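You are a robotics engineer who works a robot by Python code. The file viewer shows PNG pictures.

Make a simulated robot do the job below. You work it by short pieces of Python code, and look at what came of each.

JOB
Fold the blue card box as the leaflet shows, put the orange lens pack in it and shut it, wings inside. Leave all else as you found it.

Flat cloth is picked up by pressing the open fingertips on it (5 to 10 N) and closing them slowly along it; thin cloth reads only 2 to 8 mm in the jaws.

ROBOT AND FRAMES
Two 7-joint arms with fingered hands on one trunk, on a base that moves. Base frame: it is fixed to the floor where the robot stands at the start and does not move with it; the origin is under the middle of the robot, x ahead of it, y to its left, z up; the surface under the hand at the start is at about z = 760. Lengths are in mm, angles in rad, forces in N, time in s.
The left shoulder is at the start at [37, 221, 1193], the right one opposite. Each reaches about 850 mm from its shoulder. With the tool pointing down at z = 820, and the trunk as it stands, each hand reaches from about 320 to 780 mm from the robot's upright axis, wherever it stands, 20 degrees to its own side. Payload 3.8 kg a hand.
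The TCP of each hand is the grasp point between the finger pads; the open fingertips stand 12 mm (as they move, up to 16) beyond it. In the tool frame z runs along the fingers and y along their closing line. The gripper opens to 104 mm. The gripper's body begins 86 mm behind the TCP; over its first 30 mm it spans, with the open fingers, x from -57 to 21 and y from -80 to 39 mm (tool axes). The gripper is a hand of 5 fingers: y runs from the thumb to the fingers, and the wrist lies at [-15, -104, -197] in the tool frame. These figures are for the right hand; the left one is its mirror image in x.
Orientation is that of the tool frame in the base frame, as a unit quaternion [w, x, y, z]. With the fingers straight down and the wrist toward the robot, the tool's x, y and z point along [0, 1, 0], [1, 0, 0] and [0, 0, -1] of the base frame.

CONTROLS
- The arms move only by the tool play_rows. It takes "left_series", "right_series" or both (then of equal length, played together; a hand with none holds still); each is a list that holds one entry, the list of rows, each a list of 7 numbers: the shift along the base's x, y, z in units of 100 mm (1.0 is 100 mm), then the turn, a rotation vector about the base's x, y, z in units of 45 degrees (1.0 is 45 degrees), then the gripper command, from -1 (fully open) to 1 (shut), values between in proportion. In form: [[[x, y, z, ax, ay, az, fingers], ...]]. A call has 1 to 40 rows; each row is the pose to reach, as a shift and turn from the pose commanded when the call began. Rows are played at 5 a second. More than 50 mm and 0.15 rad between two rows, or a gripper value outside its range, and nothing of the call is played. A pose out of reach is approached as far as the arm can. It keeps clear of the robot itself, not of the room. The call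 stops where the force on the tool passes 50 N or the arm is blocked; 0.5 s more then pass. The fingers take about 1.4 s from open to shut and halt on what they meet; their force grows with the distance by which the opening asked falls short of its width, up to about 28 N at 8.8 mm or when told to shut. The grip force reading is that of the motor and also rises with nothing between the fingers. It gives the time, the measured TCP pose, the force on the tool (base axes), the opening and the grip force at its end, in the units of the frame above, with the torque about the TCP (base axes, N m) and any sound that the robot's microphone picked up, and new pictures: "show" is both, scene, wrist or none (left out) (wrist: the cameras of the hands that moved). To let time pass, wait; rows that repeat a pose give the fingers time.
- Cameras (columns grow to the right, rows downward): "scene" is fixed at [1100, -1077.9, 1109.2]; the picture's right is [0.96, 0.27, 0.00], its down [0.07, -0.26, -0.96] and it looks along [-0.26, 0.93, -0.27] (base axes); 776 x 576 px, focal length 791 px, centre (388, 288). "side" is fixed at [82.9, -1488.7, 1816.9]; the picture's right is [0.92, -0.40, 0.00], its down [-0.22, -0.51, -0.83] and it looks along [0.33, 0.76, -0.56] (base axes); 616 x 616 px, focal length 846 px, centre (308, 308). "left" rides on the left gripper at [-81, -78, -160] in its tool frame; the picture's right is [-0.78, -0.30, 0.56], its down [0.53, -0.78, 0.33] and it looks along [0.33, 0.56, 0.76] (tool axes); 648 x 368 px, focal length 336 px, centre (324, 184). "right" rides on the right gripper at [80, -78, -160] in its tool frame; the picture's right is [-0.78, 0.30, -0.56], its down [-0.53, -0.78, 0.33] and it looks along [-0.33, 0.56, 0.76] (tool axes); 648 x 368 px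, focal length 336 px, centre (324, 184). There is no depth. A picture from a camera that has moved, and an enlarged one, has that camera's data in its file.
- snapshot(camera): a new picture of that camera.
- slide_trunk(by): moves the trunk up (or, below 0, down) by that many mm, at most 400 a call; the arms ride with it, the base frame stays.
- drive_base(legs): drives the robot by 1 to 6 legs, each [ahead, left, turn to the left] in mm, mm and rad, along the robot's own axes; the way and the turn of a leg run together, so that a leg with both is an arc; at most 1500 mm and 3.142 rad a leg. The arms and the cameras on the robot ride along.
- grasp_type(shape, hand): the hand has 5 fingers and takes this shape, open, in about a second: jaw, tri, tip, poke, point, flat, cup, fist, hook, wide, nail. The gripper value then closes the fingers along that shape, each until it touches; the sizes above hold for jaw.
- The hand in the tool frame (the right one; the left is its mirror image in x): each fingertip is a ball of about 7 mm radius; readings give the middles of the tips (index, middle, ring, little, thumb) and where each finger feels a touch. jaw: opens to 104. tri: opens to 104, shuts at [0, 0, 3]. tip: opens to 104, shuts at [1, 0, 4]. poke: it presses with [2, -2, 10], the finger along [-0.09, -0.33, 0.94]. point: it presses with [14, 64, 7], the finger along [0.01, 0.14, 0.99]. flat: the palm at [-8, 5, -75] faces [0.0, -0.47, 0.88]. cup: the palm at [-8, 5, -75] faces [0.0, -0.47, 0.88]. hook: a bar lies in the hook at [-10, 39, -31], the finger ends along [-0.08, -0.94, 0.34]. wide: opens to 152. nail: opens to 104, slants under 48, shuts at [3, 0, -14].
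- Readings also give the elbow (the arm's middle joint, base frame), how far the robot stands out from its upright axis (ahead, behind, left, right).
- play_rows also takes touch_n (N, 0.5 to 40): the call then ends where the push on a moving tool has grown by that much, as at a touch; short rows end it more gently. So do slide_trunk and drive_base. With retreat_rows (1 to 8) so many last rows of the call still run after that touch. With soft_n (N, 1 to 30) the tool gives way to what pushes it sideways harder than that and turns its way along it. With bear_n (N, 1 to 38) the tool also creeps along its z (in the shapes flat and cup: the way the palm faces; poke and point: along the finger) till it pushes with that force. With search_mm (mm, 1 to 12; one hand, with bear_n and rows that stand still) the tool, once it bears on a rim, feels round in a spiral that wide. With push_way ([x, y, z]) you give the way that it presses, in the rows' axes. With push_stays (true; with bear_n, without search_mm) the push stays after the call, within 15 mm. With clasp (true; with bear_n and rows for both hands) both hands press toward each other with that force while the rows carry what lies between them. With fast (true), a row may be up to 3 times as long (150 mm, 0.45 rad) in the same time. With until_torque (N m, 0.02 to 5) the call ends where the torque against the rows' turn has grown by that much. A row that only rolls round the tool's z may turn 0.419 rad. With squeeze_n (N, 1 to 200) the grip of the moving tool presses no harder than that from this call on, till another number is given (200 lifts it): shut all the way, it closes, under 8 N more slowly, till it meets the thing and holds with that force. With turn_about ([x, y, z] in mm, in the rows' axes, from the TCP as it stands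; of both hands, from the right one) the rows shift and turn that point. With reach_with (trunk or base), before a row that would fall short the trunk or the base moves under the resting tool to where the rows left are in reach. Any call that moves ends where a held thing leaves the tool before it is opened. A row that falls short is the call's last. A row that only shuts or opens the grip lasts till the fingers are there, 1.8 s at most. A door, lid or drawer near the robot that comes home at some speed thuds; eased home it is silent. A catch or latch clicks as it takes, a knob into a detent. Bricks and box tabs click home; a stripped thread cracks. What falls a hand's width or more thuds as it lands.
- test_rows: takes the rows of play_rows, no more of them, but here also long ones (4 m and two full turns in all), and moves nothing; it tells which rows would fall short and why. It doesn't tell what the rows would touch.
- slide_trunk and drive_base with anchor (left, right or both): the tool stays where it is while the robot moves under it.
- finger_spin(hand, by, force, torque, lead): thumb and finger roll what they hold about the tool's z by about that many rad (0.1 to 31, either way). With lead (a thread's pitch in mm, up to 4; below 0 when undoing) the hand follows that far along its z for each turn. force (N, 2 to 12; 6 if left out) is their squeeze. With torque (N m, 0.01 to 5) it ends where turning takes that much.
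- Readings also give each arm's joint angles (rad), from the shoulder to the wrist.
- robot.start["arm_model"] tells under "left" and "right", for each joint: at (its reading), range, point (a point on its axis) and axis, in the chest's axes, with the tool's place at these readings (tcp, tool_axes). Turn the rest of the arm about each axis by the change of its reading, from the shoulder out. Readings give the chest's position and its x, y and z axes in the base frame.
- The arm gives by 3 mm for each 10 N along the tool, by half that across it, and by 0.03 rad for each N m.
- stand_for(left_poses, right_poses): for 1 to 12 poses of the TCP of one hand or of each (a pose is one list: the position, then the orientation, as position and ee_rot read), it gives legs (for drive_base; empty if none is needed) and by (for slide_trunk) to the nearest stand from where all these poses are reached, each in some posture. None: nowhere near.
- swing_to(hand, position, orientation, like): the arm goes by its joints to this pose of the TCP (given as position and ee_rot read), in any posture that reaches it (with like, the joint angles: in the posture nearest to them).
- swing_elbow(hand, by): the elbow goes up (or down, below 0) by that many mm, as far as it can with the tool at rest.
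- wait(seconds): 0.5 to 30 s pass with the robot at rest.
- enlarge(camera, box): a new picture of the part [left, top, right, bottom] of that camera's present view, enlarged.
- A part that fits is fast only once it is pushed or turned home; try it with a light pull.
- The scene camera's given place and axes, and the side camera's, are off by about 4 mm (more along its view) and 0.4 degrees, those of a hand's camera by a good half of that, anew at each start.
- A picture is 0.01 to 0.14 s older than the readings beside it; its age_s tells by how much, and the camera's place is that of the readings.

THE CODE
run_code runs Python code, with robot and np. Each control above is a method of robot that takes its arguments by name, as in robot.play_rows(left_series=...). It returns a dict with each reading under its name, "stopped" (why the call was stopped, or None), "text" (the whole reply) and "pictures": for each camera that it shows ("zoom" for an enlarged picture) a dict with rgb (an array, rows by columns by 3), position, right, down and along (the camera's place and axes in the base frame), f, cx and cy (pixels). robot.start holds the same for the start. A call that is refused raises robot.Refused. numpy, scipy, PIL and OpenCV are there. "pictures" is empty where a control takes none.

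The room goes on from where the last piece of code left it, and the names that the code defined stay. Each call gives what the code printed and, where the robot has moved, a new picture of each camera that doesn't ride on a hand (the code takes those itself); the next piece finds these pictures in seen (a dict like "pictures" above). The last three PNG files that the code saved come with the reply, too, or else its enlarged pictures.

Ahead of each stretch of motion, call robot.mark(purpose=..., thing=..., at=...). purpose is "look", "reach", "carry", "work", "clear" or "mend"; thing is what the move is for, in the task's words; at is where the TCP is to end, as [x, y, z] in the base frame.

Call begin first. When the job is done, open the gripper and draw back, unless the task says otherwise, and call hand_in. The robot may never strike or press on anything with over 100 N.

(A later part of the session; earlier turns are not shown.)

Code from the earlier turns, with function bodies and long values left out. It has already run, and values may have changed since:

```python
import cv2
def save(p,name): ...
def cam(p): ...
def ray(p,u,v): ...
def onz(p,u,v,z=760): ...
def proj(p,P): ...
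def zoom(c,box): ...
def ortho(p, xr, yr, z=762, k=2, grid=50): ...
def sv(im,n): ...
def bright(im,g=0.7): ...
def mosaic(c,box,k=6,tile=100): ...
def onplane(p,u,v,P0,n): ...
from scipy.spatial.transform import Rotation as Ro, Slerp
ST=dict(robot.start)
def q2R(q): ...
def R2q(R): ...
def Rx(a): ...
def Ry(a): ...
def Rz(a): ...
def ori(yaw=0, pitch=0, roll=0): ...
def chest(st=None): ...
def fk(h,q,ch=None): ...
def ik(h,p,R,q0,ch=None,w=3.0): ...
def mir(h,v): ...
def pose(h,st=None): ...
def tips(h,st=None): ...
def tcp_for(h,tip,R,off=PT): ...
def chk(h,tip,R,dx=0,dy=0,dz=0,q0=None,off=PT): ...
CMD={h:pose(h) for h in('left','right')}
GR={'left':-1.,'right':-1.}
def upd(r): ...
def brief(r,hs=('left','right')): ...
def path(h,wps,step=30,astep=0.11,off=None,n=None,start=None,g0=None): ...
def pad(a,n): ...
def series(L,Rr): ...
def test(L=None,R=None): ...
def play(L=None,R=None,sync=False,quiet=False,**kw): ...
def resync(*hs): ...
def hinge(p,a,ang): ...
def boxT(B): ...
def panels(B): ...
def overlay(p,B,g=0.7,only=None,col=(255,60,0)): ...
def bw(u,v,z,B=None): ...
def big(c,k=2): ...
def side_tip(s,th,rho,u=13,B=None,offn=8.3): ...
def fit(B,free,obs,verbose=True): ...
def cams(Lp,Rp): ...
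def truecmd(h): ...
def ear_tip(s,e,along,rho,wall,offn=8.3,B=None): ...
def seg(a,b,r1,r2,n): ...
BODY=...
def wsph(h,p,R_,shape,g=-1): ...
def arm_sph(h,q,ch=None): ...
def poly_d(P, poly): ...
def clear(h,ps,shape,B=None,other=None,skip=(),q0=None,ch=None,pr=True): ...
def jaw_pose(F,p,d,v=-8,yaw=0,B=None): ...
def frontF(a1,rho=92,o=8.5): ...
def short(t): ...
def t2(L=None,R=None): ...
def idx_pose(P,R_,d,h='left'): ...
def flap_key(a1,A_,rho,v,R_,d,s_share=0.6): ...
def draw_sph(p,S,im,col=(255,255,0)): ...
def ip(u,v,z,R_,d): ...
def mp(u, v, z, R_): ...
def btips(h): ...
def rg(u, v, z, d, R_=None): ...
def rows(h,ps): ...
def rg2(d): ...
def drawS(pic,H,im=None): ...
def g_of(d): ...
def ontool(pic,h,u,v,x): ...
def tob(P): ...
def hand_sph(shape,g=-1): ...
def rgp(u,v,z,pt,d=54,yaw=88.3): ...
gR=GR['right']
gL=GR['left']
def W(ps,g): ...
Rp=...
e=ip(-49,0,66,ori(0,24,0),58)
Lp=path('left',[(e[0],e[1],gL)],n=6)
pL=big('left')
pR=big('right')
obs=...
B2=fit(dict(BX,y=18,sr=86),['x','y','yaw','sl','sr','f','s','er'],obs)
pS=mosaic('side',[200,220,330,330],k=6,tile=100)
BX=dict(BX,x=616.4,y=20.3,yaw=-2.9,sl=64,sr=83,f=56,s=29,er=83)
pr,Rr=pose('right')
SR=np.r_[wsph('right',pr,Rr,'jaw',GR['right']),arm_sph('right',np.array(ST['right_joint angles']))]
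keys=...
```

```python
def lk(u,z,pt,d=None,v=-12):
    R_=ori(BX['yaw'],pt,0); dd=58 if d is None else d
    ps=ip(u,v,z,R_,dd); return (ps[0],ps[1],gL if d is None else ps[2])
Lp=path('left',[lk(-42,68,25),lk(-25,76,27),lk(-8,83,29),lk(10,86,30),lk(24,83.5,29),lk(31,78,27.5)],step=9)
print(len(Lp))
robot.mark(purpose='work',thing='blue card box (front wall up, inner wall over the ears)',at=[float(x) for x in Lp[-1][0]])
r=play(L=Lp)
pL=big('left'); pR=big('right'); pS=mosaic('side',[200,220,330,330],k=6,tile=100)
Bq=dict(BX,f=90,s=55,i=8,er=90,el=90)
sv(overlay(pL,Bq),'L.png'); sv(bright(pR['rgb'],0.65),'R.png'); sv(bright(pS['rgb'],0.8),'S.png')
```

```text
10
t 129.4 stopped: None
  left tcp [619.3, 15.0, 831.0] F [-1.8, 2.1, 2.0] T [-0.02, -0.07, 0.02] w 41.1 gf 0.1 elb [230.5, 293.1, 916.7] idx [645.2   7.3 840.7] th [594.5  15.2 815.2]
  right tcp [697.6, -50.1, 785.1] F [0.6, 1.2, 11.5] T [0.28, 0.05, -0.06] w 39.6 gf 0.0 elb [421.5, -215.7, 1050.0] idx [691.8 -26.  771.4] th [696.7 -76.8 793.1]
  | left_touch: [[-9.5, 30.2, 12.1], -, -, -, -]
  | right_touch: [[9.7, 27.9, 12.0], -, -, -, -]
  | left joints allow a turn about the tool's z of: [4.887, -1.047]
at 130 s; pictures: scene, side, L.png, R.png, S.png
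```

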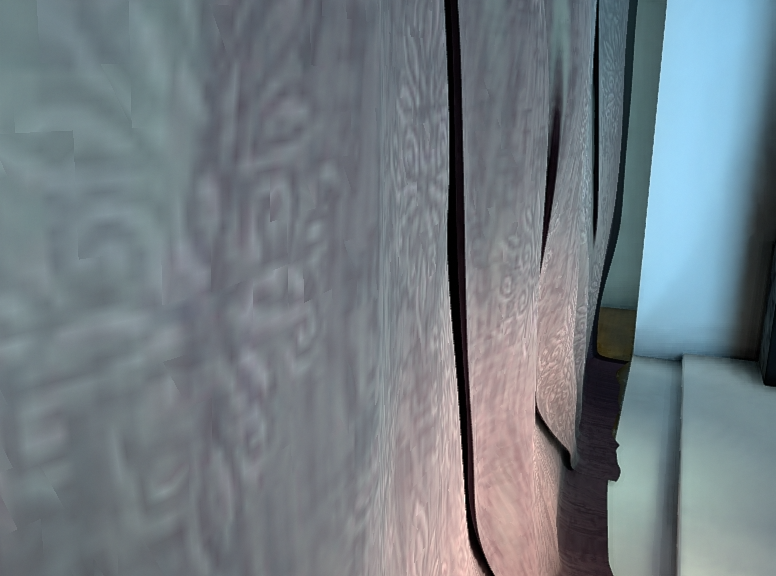

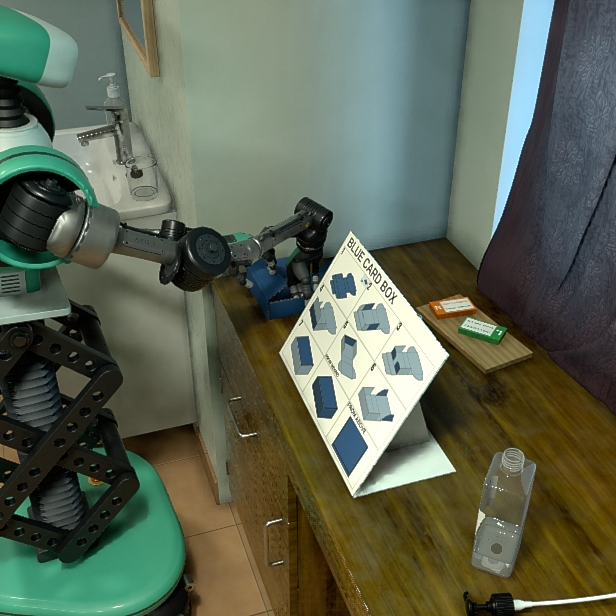

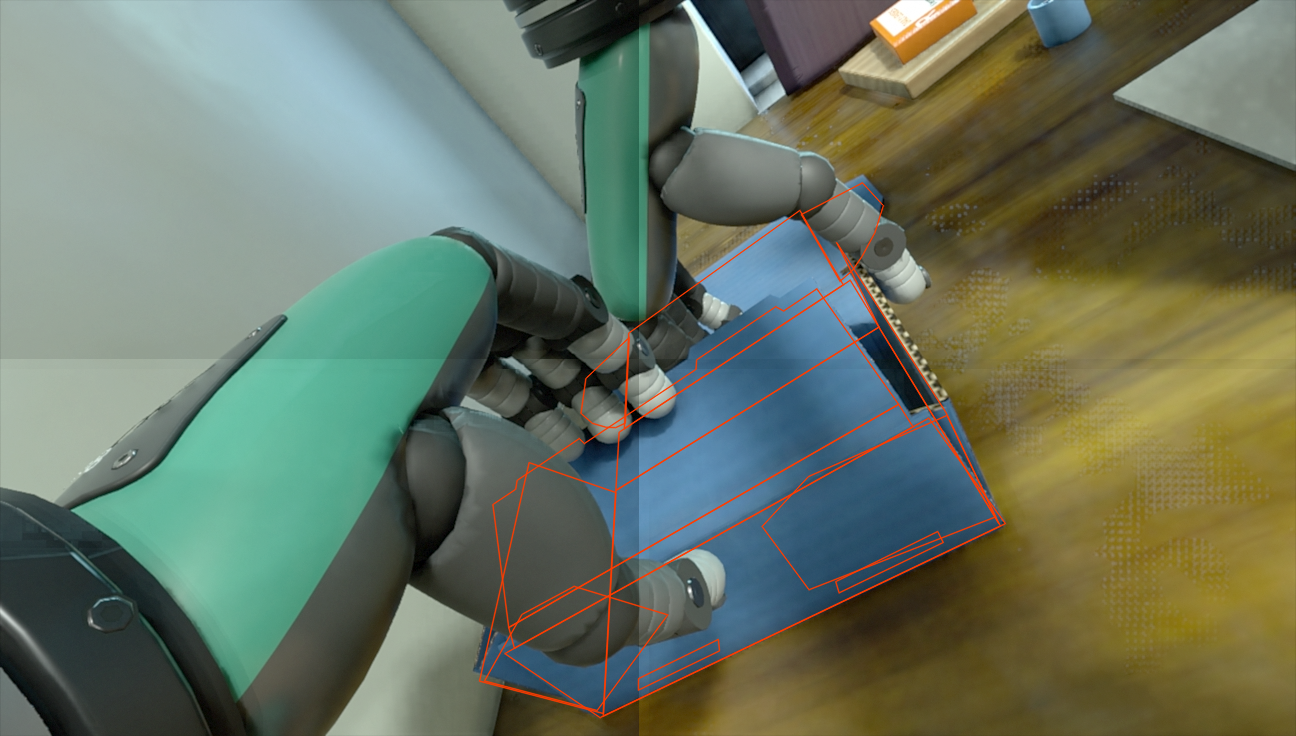

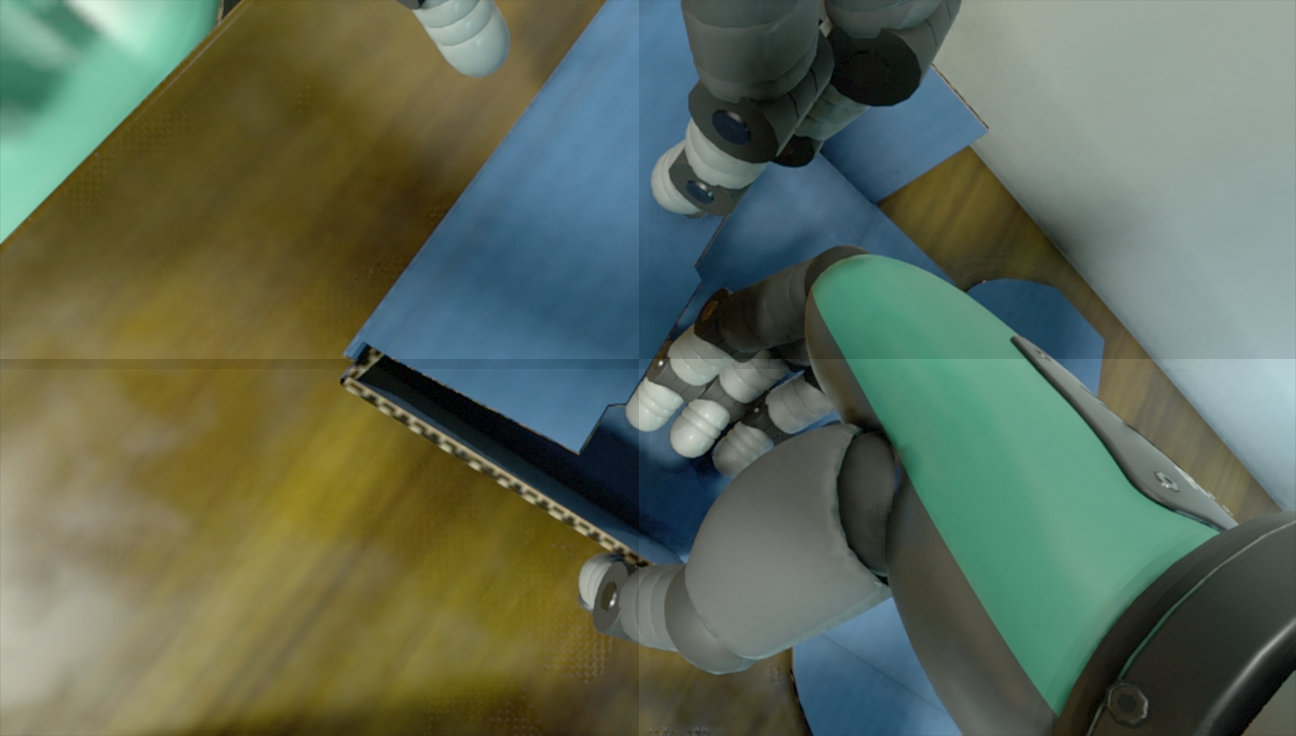

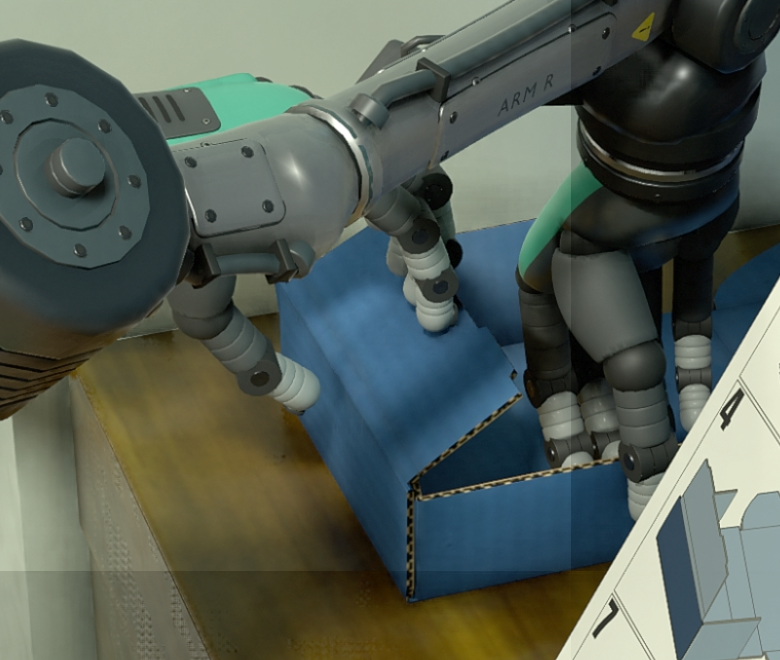

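```python
a_=mosaic('left',[215,280,325,368],k=6,tile=100); sv(bright(a_['rgb'],0.55),'a.png')
sv(overlay(a_,Bq,0.55,only=['sl','el','f','s','i']),'b.png')
c_=mosaic('side',[235,245,300,295],k=6,tile=100); sv(cv2.resize(overlay(c_,Bq,0.8,only=['sl','el']),None,fx=2,fy=2),'c.png')
```

```text
at 130 s; pictures: a.png, b.png, c.png
```

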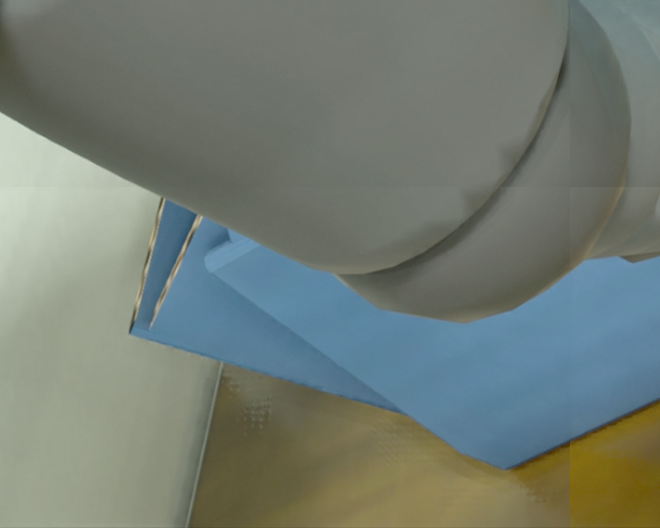

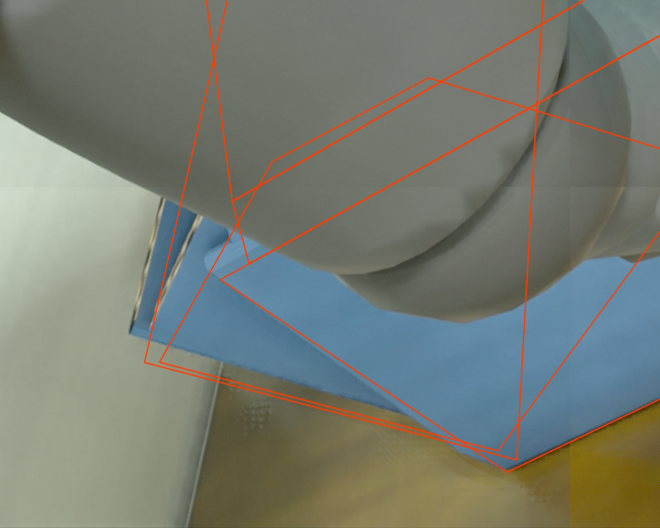

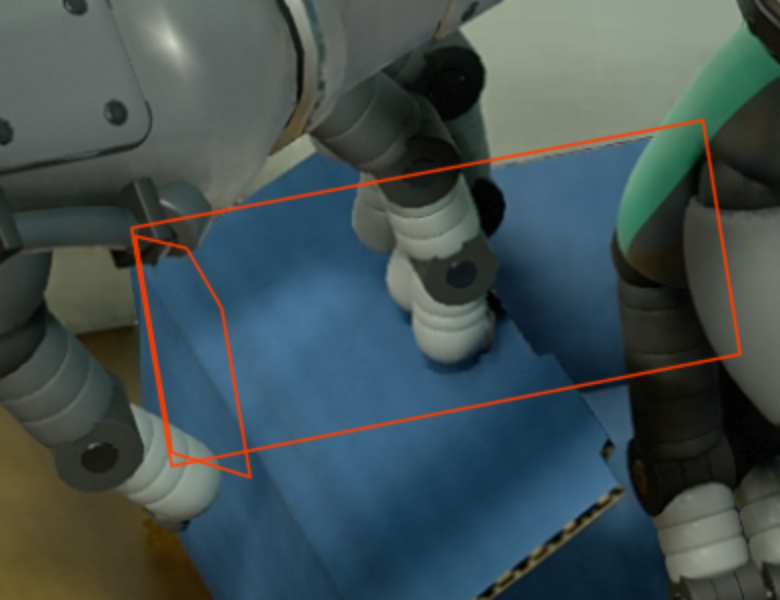

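```python
r=upd(robot.wait(seconds=0.5)); brief(r)
obs=[(pR,'slotr',0,473,218)][:0]+[(pR,'sl',2,988,129),(pR,'sr',3,344,382),(pR,'f',2,346,355),(pR,'i',10,580,453),(pR,'i',11,366,343),(pR,'base',1,874,205),(pR,'i',6,696,268),
(pL,'sr',3,944,399),(pL,'f',2,932,414),(pL,'i',10,815,284),(pL,'base',3,1003,522),(a_,'sl',3,131,333),(a_,'f',1,207,270),(a_,'base',0,508,467),(pS,'i',10,520,397),(pS,'f',2,411,485),(pS,'base',3,411,599),(pS,'sr',3,420,498)]
B2=fit(Bq,['x','y','yaw','sl','sr','f','s','i'],obs)
for el in (90,100,110,120,130):
    P=panels(dict(B2,el=el))['el']; q=proj(a_,P[[1,2]]); d=q[1]-q[0]; print(el,np.degrees(np.arctan2(d[0],-d[1])).round(1))
```

```text
t 130.0 stopped: None
  left tcp [619.5, 13.6, 829.9] F [-1.1, -0.4, 1.3] T [-0.02, -0.06, 0.02] w 42.8 gf 0.1 elb [229.5, 292.4, 915.4] idx [646.8   5.4 839.6] th [594.7  13.8 814.1]
  right tcp [697.9, -50.1, 785.1] F [0.8, 1.9, 12.2] T [0.31, 0.07, -0.04] w 39.2 gf 0.1 elb [421.5, -215.7, 1050.0] idx [692.1 -26.  771.4] th [697.  -76.8 793.1]
  | left_mean force: [-1.52, 0.04, 1.61]
  | left_touch: [[-10.4, 30.9, 12.7], [6.3, 28.5, 11.5], -, -, -]
  | right_mean force: [0.15, 1.8, 11.83]
  | right_touch: [[10.1, 27.9, 11.8], -, -, -, -]
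{'x': 617.0, 'y': 21.0, 'yaw': -3.0, 'sl': 66.9, 'sr': 82.0, 'f': 89.8, 's': 27.5, 'i': 38.2} res [0.2, 0.5, -2.8, 0.5, -1.2, 1.2, -2.1, 0.8, 0.5, 1.5, 0.1, 0.7, -2.2, 0.2, 0.2, 3.0, -1.8, 1.1, -0.1, 2.0, -1.8, 1.0, 1.9, 1.8, 1.0, 0.9, 0.4, -0.3, 1.5, -2.7, 1.3, -1.3, 2.2, -3.3, 0.7, -2.0]
90 33.6
100 29.3
110 26.3
120 23.9
130 21.9
at 130 s; pictures: scene, side
```

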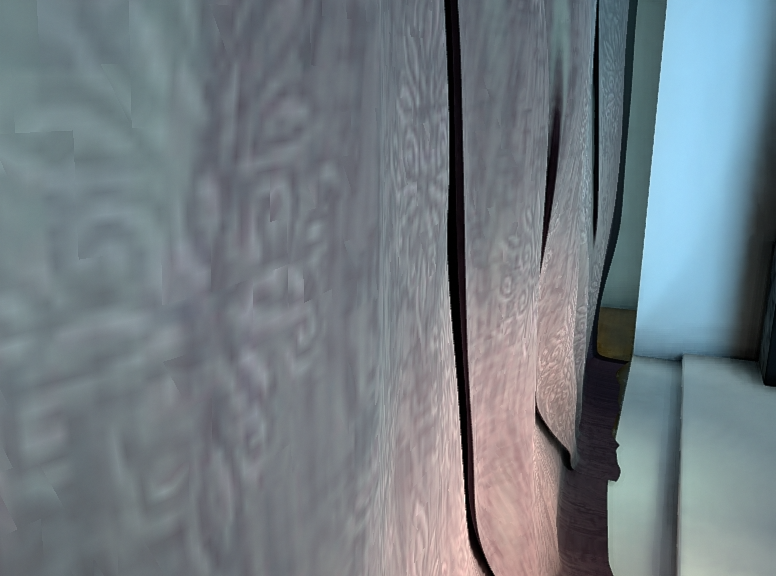

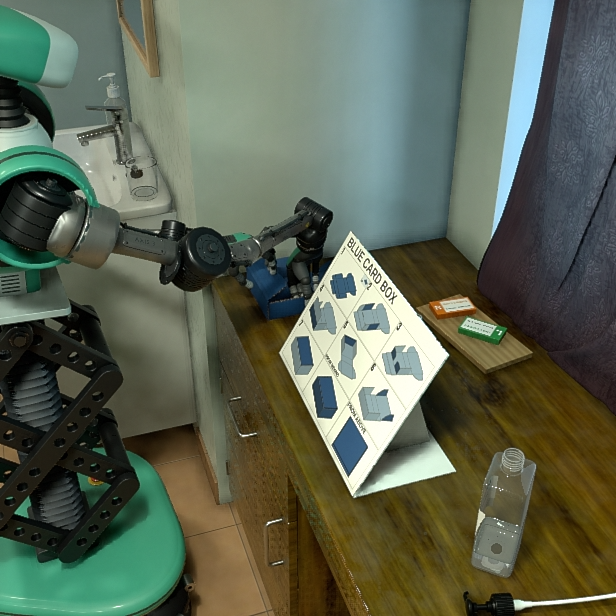

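```python
BX=dict(BX,x=616.6,y=20.5,yaw=-3.0,sl=66,sr=83,f=90,s=45,i=18,el=115,er=90)
def rth(u,v,z,pt,d=54,yaw=87):
    R_=ori(yaw,pt,0); return (bw(u,v,z)-R_@np.array([0,-d/2,2.5]),R_,g_of(d))
pl_,Rl_=pose('left'); SL=np.r_[wsph('left',pl_,Rl_,'jaw',GR['left']),arm_sph('left',np.array(ST['left_joint angles']))]
for d in (54,62):
  for v,pt in [(92-d,6),(92-d,16),(92-d,22),(92-d,26),(92-d,30)]:
    ps=[rth(88,v,8.3,pt,d)]; H=wsph('right',*ps[0][:2],'jaw',ps[0][2])
    for sl in np.arange(50,110,0.5):
        if (poly_d(H[:,:3],panels(dict(BX,sl=sl))['sl'])-H[:,3]-1.3).min()>0: break
    print(d,v,pt,'wall at',sl,end=' '); clear('right',ps,'jaw',BX,other=SL,skip=('sl',))
```

```text
54 38 6 wall at 69.5 right {'wallside': (13, 0), 'desk': (3, 0), 'b_base': (0, 0), 'b_i': (25, 0), 'b_b': (14, 0), 'other': (0, 0)} q [1.15, -0.2, -0.65, 0.26, 1.27, -1.08, -1.45] elb [ 421.7 -143.6 1075. ]
54 38 16 wall at 80.5 right {'wallside': (22, 0), 'desk': (3, 0), 'b_base': (0, 0), 'b_i': (24, 0), 'b_b': (21, 0), 'other': (16, 0)} q [1.08, -0.14, -0.55, 0.32, 1.37, -1.11, -1.58] elb [ 417.7 -162.3 1057.1]
54 38 22 wall at 85.5 right {'wallside': (27, 0), 'desk': (3, 0), 'b_base': (0, 0), 'b_i': (24, 0), 'b_b': (24, 0), 'other': (23, 0)} q [1.08, -0.14, -0.47, 0.27, 1.44, -1.13, -1.7] elb [ 418.4 -165.8 1056.8]
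54 38 26 wall at 50.0 right {'wallside': (30, 0), 'desk': (3, 0), 'b_base': (0, 0), 'b_i': (24, 0), 'b_b': (24, 0), 'other': (24, 0), 'ikerr': (-2, 0)} q [1.08, -0.14, -0.42, 0.23, 1.49, -1.15, -1.77] elb [ 419.1 -167.8 1057.4]
54 38 30 wall at 50.0 right {'wallside': (33, 0), 'desk': (3, 0), 'b_base': (0, 0), 'b_sr': (28, 0), 'b_i': (23, 0), 'b_b': (24, 0), 'other': (25, 0), 'ikerr': (-4, 0)} q [1.07, -0.13, -0.37, 0.21, 1.53, -1.17, -1.84] elb [ 418.5 -171.1 1055.1]
62 30 6 wall at 70.5 right {'wallside': (16, 0), 'desk': (3, 0), 'b_base': (0, 0), 'b_i': (25, 0), 'b_b': (15, 0), 'other': (3, 0)} q [1.13, -0.18, -0.65, 0.31, 1.26, -1.09, -1.43] elb [ 420.7 -149.7 1069.1]
62 30 16 wall at 81.5 right {'wallside': (24, 0), 'desk': (3, 0), 'b_base': (0, 0), 'b_i': (24, 0), 'b_b': (22, 0), 'other': (20, 0)} q [1.06, -0.12, -0.55, 0.38, 1.37, -1.12, -1.56] elb [ 415.6 -168.3 1050.9]
62 30 22 wall at 50.0 right {'wallside': (29, 0), 'desk': (3, 0), 'b_base': (0, 0), 'b_i': (24, 0), 'b_b': (24, 0), 'other': (24, 0)} q [1.06, -0.12, -0.48, 0.33, 1.44, -1.14, -1.67] elb [ 415.7 -171.7 1049.9]
62 30 26 wall at 50.0 right {'wallside': (32, 0), 'desk': (3, 0), 'b_base': (0, 0), 'b_i': (24, 0), 'b_b': (24, 0), 'other': (24, 0)} q [1.07, -0.12, -0.42, 0.27, 1.49, -1.16, -1.76] elb [ 417.9 -171.9 1053.7]
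62 30 30 wall at 50.0 right {'leaflet': (33, 0), 'desk': (3, 0), 'b_base': (0, 0), 'b_sr': (30, 0), 'b_i': (24, 0), 'b_b': (24, 0), 'other': (25, 0), 'ikerr': (-3, 0)} q [1.07, -0.12, -0.37, 0.22, 1.53, -1.18, -1.83] elb [ 418.7 -173.8 1054.5]
at 130 s; pictures: none, as the robot has not moved
```

```python
print(ST['text'][-900:])
def near(A,Bs):
    D=np.linalg.norm(A[:,None,:3]-Bs[None,:,:3],axis=2)-A[:,None,3]-Bs[None,:,3]; i,j=np.unravel_index(D.argmin(),D.shape); return round(D.min()),int(i),int(j)
qR=np.array(ST['right_joint angles'])
Lkeys=[lk(34,73.5,26.5),lk(40,57,20),lk(36,43,14,49),lk(27,31,10,37),lk(16,22,7,26)]
SLs=clear('left',Lkeys,'jaw',None,pr=False)
for yaw in (80,87,95):
  for u in (80,88):
    for pt in (8,12,27):
        ps=rth(u,37,8.3,pt,54,yaw); q,e=ik('right',ps[0],ps[1],qR,None)
        S=np.r_[wsph('right',*ps[:2],'jaw',ps[2]),arm_sph('right',q,None)]
        print(yaw,u,pt,'err',round(e,1),'q4',round(q[3],2),near(S,SLs[0]),[near(S,s)[0] for s in SLs[1:]] if pt==27 else '')
```

```text
11.5], -, -, -]
left_joint angles: [0.258, 0.316, -0.848, 1.918, -0.564, -1.059, 1.021]
left_elbow: [229.5, 292.4, 915.4]
right_position: [697.9, -50.1, 785.1]
right_ee_rot: [-0.002, 0.014, 0.981, -0.195]
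right_force: [0.8, 1.9, 12.2]
right_mean force: [0.15, 1.8, 11.83]
right_torque: [0.31, 0.07, -0.04]
right_gripper_width: 39.2
right_grip_force: 0.1
right_shape: jaw
right_fingertips: [[6.5, 27.3, 3.5], [-11.1, 26.6, 4.1], [-26.9, 26.9, 0.1], [-43.0, 30.0, -12.2], [0.1, -27.7, 2.8]]
right_touch: [[10.1, 27.9, 11.8], -, -, -, -]
right_joint angles: [1.084, 0.075, -0.923, 0.775, 0.983, -1.377, -1.04]
right_elbow: [421.5, -215.7, 1050.0]
trunk travel left (down, up): [-269.0, 188.0]
robot x, y, heading: [128.5, 3.5, 0.007]
stands out: [633.0, 346.0, 358.0, 299.0]
chest position: [123.7, 0.9, 1196.4]
chest axes: [[0.9957, 0.0038, -0.0926], [-0.0039, 1.0, -0.0003], [0.0926, 0.0007, 0.9957]]
80 80 8 err 0.0 q4 0.68 (-10, 0, 11) 
80 80 12 err 0.0 q4 0.71 (-4, 0, 11) 
80 80 27 err 0.1 q4 0.71 (7, 56, 25) [-1, -2, 2, 9]
80 88 8 err 0.1 q4 0.58 (-7, 0, 11) 
80 88 12 err 0.1 q4 0.61 (-2, 0, 11) 
80 88 27 err 0.1 q4 0.61 (15, 56, 25) [7, 5, 10, 16]
87 80 8 err 0.2 q4 0.49 (1, 0, 11) 
87 80 12 err 0.2 q4 0.51 (8, 0, 11) 
87 80 27 err 0.3 q4 0.41 (13, 56, 25) [5, 3, 8, 14]
87 88 8 err 0.7 q4 0.3 (4, 0, 20) 
87 88 12 err 0.5 q4 0.33 (10, 0, 20) 
87 88 27 err 2.5 q4 0.23 (21, 56, 25) [13, 11, 15, 21]
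95 80 8 err 4.6 q4 0.21 (13, 0, 20) 
95 80 12 err 5.1 q4 0.21 (15, 56, 33) 
95 80 27 err 11.3 q4 0.2 (18, 10, 33) [10, 10, 14, 20]
95 88 8 err 9.5 q4 0.2 (16, 0, 20) 
95 88 12 err 9.9 q4 0.2 (23, 0, 20) 
95 88 27 err 16.1 q4 0.2 (26, 10, 33) [17, 18, 21, 27]
at 130 s; pictures: none, as the robot has not moved
```

```python
def rt(u,v,z,pt,yaw=86): return W(rth(u,v,z,pt,54,yaw),gR)
p0,R0_=CMD['right']
k1=(p0+[1,-1,42],R0_,gR)
un=[(p0+[0,0,dz],R0_,gR) for dz in (0,2,4,6,9)]
Rp=un+path('right',[k1,rt(88,-50,63,0),rt(88,0,54,13),rt(85,44,40,17)],start=un[-1][:2],step=22)
Lp=path('left',[lk(34,73.5,26.5)],n=2)
print(len(Rp))
Bn=dict(BX,s=50,i=20)
clear('right',Rp,'jaw',Bn,other=SLs[0])
fin=[rt(83,44,25,15),rt(83,44,8,14),rt(83,44,3,14),rt(83,44,3,23),rt(83,44,3,32)]
clear('right',fin,'jaw',Bn,other=SLs[0])
t2(Lp,Rp+fin) if 't2' in globals() else test(Lp,Rp+fin)
```

```text
15
right {'wallside': (17, 14), 'desk': (-3, 0), 'b_base': (-6, 0), 'b_sl': (3, 14), 'b_sr': (4, 3), 'b_i': (17, 0), 'b_b': (3, 0), 'other': (20, 14)} q [0.99, -0.05, -0.6, 0.64, 1.35, -1.14, -1.37] elb [ 406.2 -186.9 1030.4]
right {'wallside': (14, 2), 'desk': (-2, 4), 'b_base': (-6, 2), 'b_sl': (-9, 4), 'b_sr': (20, 4), 'b_i': (14, 4), 'b_b': (19, 2), 'other': (3, 2), 'ikerr': (-3, 4)} q [1.06, -0.13, -0.36, 0.2, 1.57, -1.16, -1.88] elb [ 416.4 -169.5 1051.7]
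every row is in reach
at 130 s; pictures: scene, side
```

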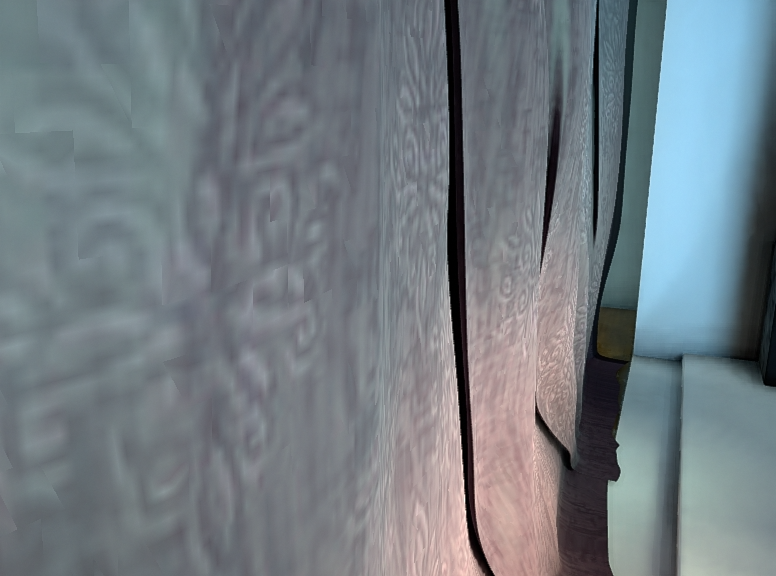

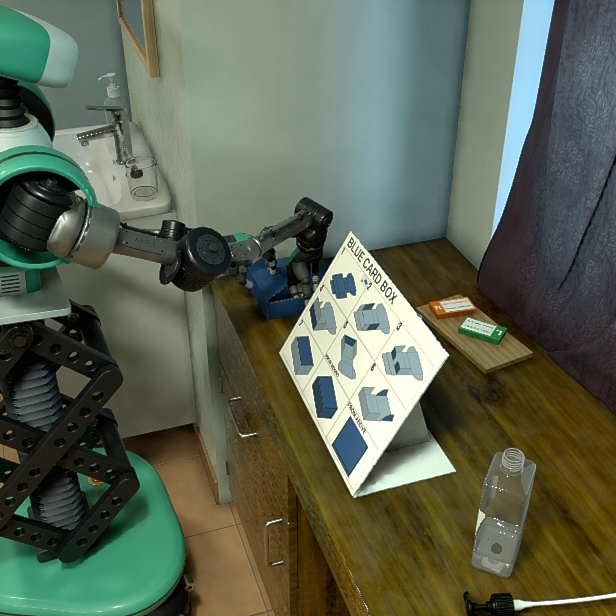

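```python
k1=(p0+[1,-3,42],R0_,gR)
Rp=un+path('right',[k1,rt(88,-50,63,0),rt(88,0,56,13),rt(85,44,43,17)],start=un[-1][:2],step=22)
robot.mark(purpose='reach',thing='blue card box (left side wall)',at=[float(x) for x in Rp[-1][0]])
r=play(L=Lp,R=Rp)
pL=big('left'); pR=big('right'); pS=mosaic('side',[200,220,330,330],k=6,tile=100)
sv(overlay(pL,Bn),'L.png'); sv(overlay(pR,Bn,0.65),'R.png'); sv(overlay(pS,Bn,0.8),'S.png')
```

```text
t 133.6 stopped: None
  left tcp [624.0, 15.7, 827.6] F [-0.6, 0.2, 2.5] T [-0.01, -0.04, 0.03] w 42.8 gf 0.0 elb [235.7, 291.5, 917.4] idx [650.4   7.8 836.1] th [598.9  16.1 812.3]
  right tcp [705.1, 85.0, 815.1] F [0.5, -0.5, -0.6] T [-0.01, -0.02, 0.02] w 38.9 gf 0.1 elb [406.6, -190.4, 1031.3] idx [701.  112.9 817.3] th [703.3  59.1 805. ]
  | left_touch: [[-10.1, 29.7, 12.7], [8.0, 28.4, 11.7], -, -, -]
  | left joints allow a turn about the tool's z of: [4.014, -1.047]
  | right joints allow a turn about the tool's z of: [2.269, -0.175]
at 134 s; pictures: scene, side, L.png, R.png, S.png
```

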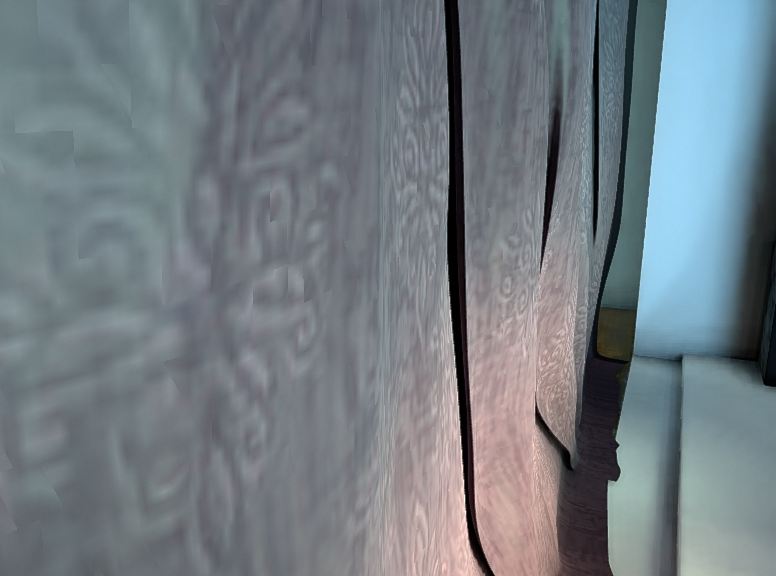

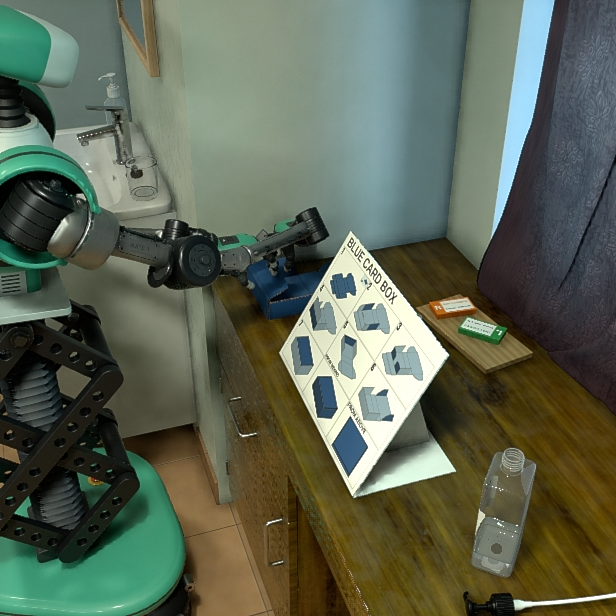

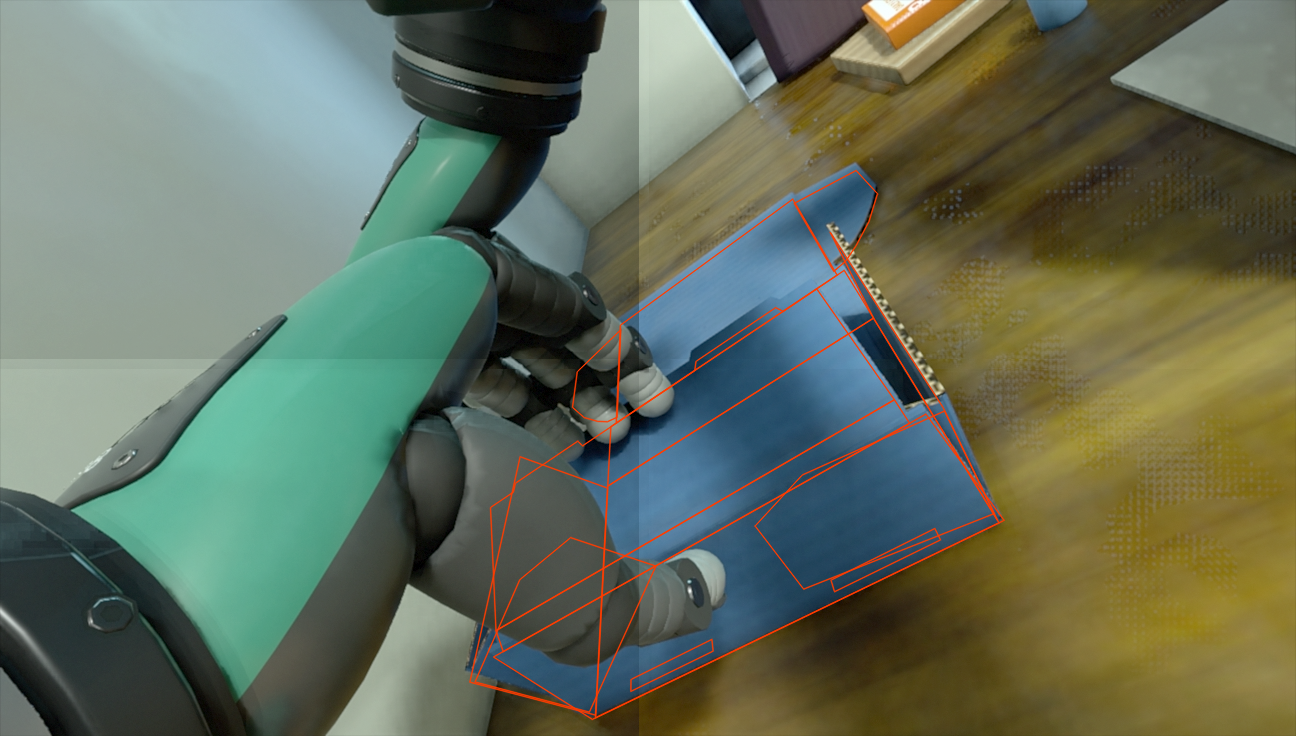

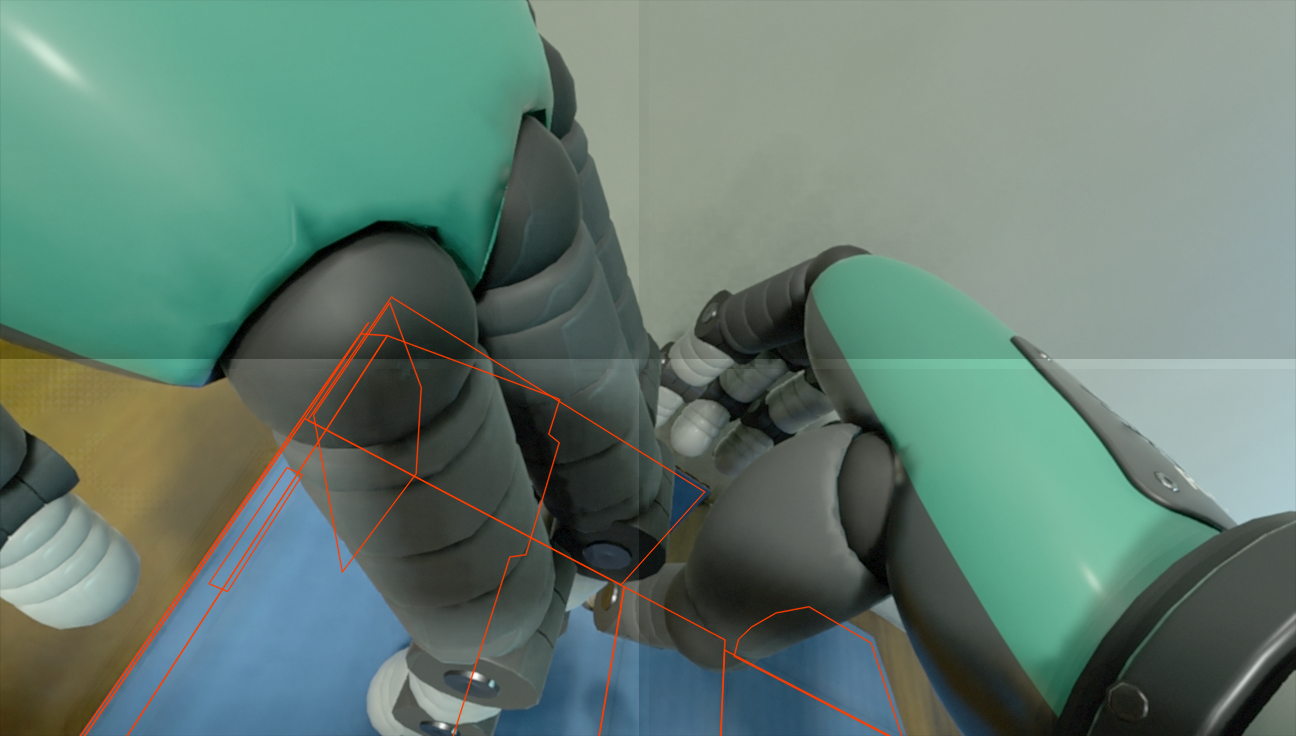

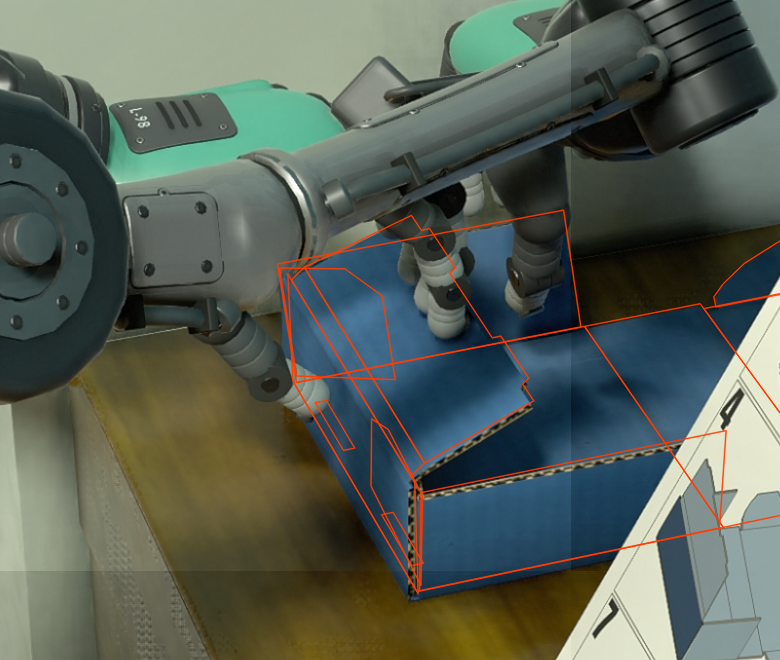

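```python
BX=dict(Bn,x=617.2)
pl_,Rl_=pose('left'); SL=np.r_[wsph('left',pl_,Rl_,'jaw',GR['left']),arm_sph('left',np.array(ST['left_joint angles']))]
for v,pt in [(46,17),(45,17),(43.5,26),(42.5,32),(42.5,35)]:
    ps=[rt(85,v,8.3,pt)]; H=wsph('right',*ps[0][:2],'jaw',ps[0][2]); w=None
    for sl in np.arange(50,110,0.5):
        if (poly_d(H[:,:3],panels(dict(BX,sl=sl))['sl'])-H[:,3]-1.3).min()<0: w=sl
    print(v,pt,'wall at',w,end=' '); clear('right',ps,'jaw',BX,other=SL,skip=('sl',))
fin=[rt(85,46,30,17),rt(85,46,18,17),rt(85,45.5,10,17),rt(85,45,5,17),rt(85,45,3,17),rt(85,45,3,17),rt(85,45,3,21.5),rt(85,45,3,26),rt(85,45,3,30.5),rt(85,45,3,35),rt(85,45,3,35)]
t2(None,fin)
```

```text
46 17 wall at 67.0 right {'wallside': (15, 0), 'desk': (3, 0), 'b_base': (0, 0), 'b_i': (19, 0), 'b_b': (25, 0), 'other': (10, 0)} q [1.04, -0.12, -0.6, 0.41, 1.41, -1.08, -1.53] elb [ 414.  -168.  1046.2]
45 17 wall at 68.5 right {'wallside': (16, 0), 'desk': (3, 0), 'b_base': (0, 0), 'b_i': (19, 0), 'b_b': (25, 0), 'other': (11, 0)} q [1.04, -0.12, -0.6, 0.41, 1.41, -1.08, -1.53] elb [ 413.6 -169.1 1045.2]
43.5 26 wall at 80.0 right {'wallside': (25, 0), 'desk': (3, 0), 'b_base': (0, 0), 'b_i': (17, 0), 'b_b': (27, 0), 'other': (16, 0)} q [1.03, -0.11, -0.48, 0.34, 1.52, -1.12, -1.71] elb [ 413.6 -173.4 1043.7]
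42.5 32 wall at 87.0 right {'wallside': (30, 0), 'desk': (3, 0), 'b_base': (0, 0), 'b_sr': (25, 0), 'b_i': (17, 0), 'b_b': (27, 0), 'other': (17, 0), 'ikerr': (-2, 0)} q [1.05, -0.13, -0.4, 0.22, 1.6, -1.16, -1.85] elb [ 417.6 -172.6 1050.8]
42.5 35 wall at 89.5 right {'leaflet': (31, 0), 'wallside': (33, 0), 'desk': (3, 0), 'b_base': (0, 0), 'b_sr': (18, 0), 'b_i': (17, 0), 'b_b': (27, 0), 'other': (17, 0), 'ikerr': (-4, 0)} q [1.05, -0.12, -0.37, 0.21, 1.63, -1.18, -1.9] elb [ 417.  -174.6 1049.1]
right hand would fall short: row 10, 11 (row 10: the arm is stretched; short by 3.0 mm and 0.087 rad; the last pose is in reach with the trunk moved by -100.0 mm; with reach_with the robot looks for a
at 134 s; pictures: scene, side
```

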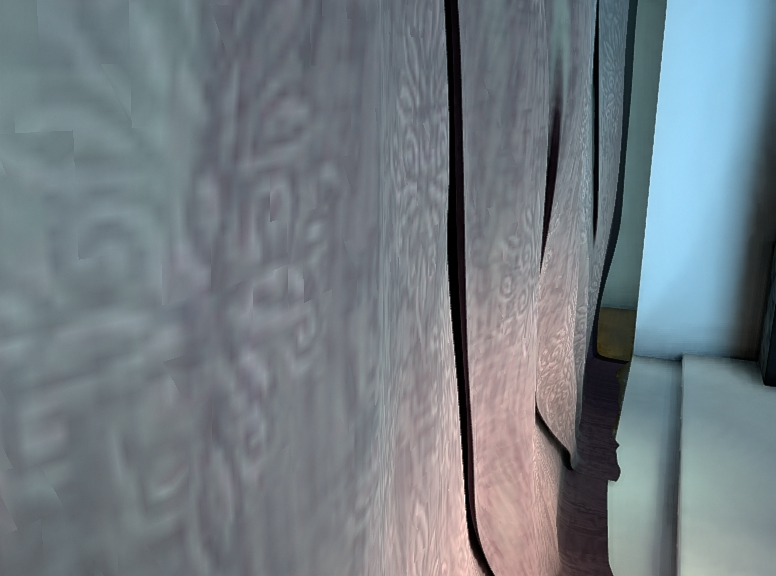

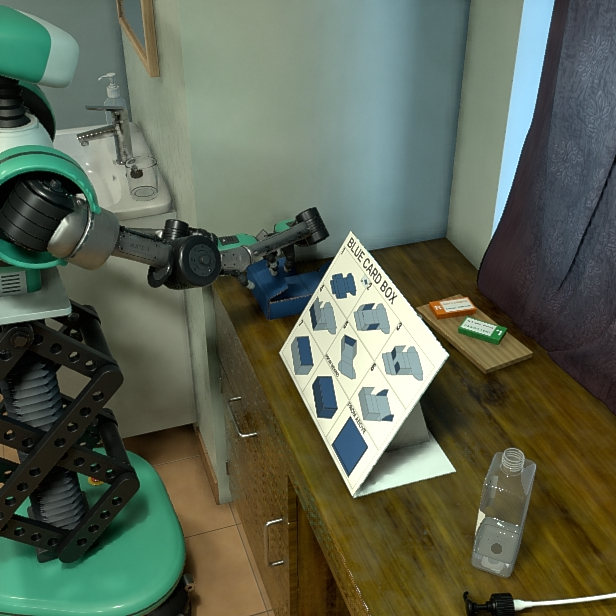

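```python
fin=[rt(84,45.5,30,17,85),rt(84,45,18,17,85),rt(84,44.5,10,17,85),rt(84,44.5,5,17,85),rt(84,44.5,3,17,85),rt(84,44.5,3,17,85),rt(84,44.5,3,21,84.3),rt(84,44.5,3,25,83.6),rt(84,44.5,3,29,82.8),rt(84,44.5,3,33,82),rt(84,44.5,3,33,82)]
clear('right',fin,'jaw',BX,other=SL,skip=('sl',))
t=robot.test_rows(**series(None,fin))['text']; print(t[:200])
if t.startswith('every row'):
    robot.mark(purpose='work',thing='blue card box (hold base, left side wall upright)',at=[float(x) for x in fin[-1][0]])
    r=play(R=fin); print(btips('right'))
    pL=big('left'); pR=big('right'); pS=mosaic('side',[200,220,330,330],k=6,tile=100)
    Bq=dict(BX,sl=87,el=92)
    sv(overlay(pL,Bq),'L.png'); sv(overlay(pR,Bq,0.65),'R.png'); sv(overlay(pS,Bq,0.8),'S.png')
```

```text
right {'wallside': (15, 0), 'desk': (-2, 10), 'b_base': (-6, 4), 'b_sr': (18, 10), 'b_i': (11, 10), 'b_b': (20, 4), 'other': (9, 5)} q [0.93, -0.08, -0.42, 0.43, 1.6, -1.1, -1.76] elb [ 399.7 -184.5 1020.1]
every row is in reach
right fingertips at the last pose, as now bent (base frame): [[704.0, 108.0, 792.0], [721.0, 105.0, 793.0], [736.0, 100.0, 796.0], [752.0, 95.0, 808.0], [703.0, 59.0, 765.0]]
  ! right off by [0.1 1.4 6.1]
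t 136.3 stopped: None
  left tcp [624.6, 15.9, 826.0] F [-0.8, 1.1, 2.0] T [0.01, -0.03, 0.05] w 41.7 gf 0.1 elb [235.7, 291.5, 917.4] idx [652.    9.4 835.5] th [599.5  16.2 810.7]
  right tcp [706.5, 83.0, 787.9] F [0.3, 1.2, 8.4] T [-0.15, 0.03, 0.07] w 37.8 gf 0.1 elb [399.8, -197.2, 1018.0] idx [705.4 107.2 797.6] th [704.9  62.1 771.6]
  | left_touch: [-, [13.2, 27.1, 11.8], -, -, -]
  | right_touch: [[6.1, 21.5, 9.3], [-15.2, 24.9, 11.6], -, -, [3.7, -29.0, 11.4]]
  | right joints allow a turn about the tool's z of: [0.524, 0.0]
[[ 83.5  91.2  35.6]
 [ 99.   90.8  36.5]
 [115.3  88.8  39.8]
 [130.2  82.4  52.4]
 [ 85.4  46.1   9.6]]
at 136 s; pictures: scene, side, L.png, R.png, S.png
```

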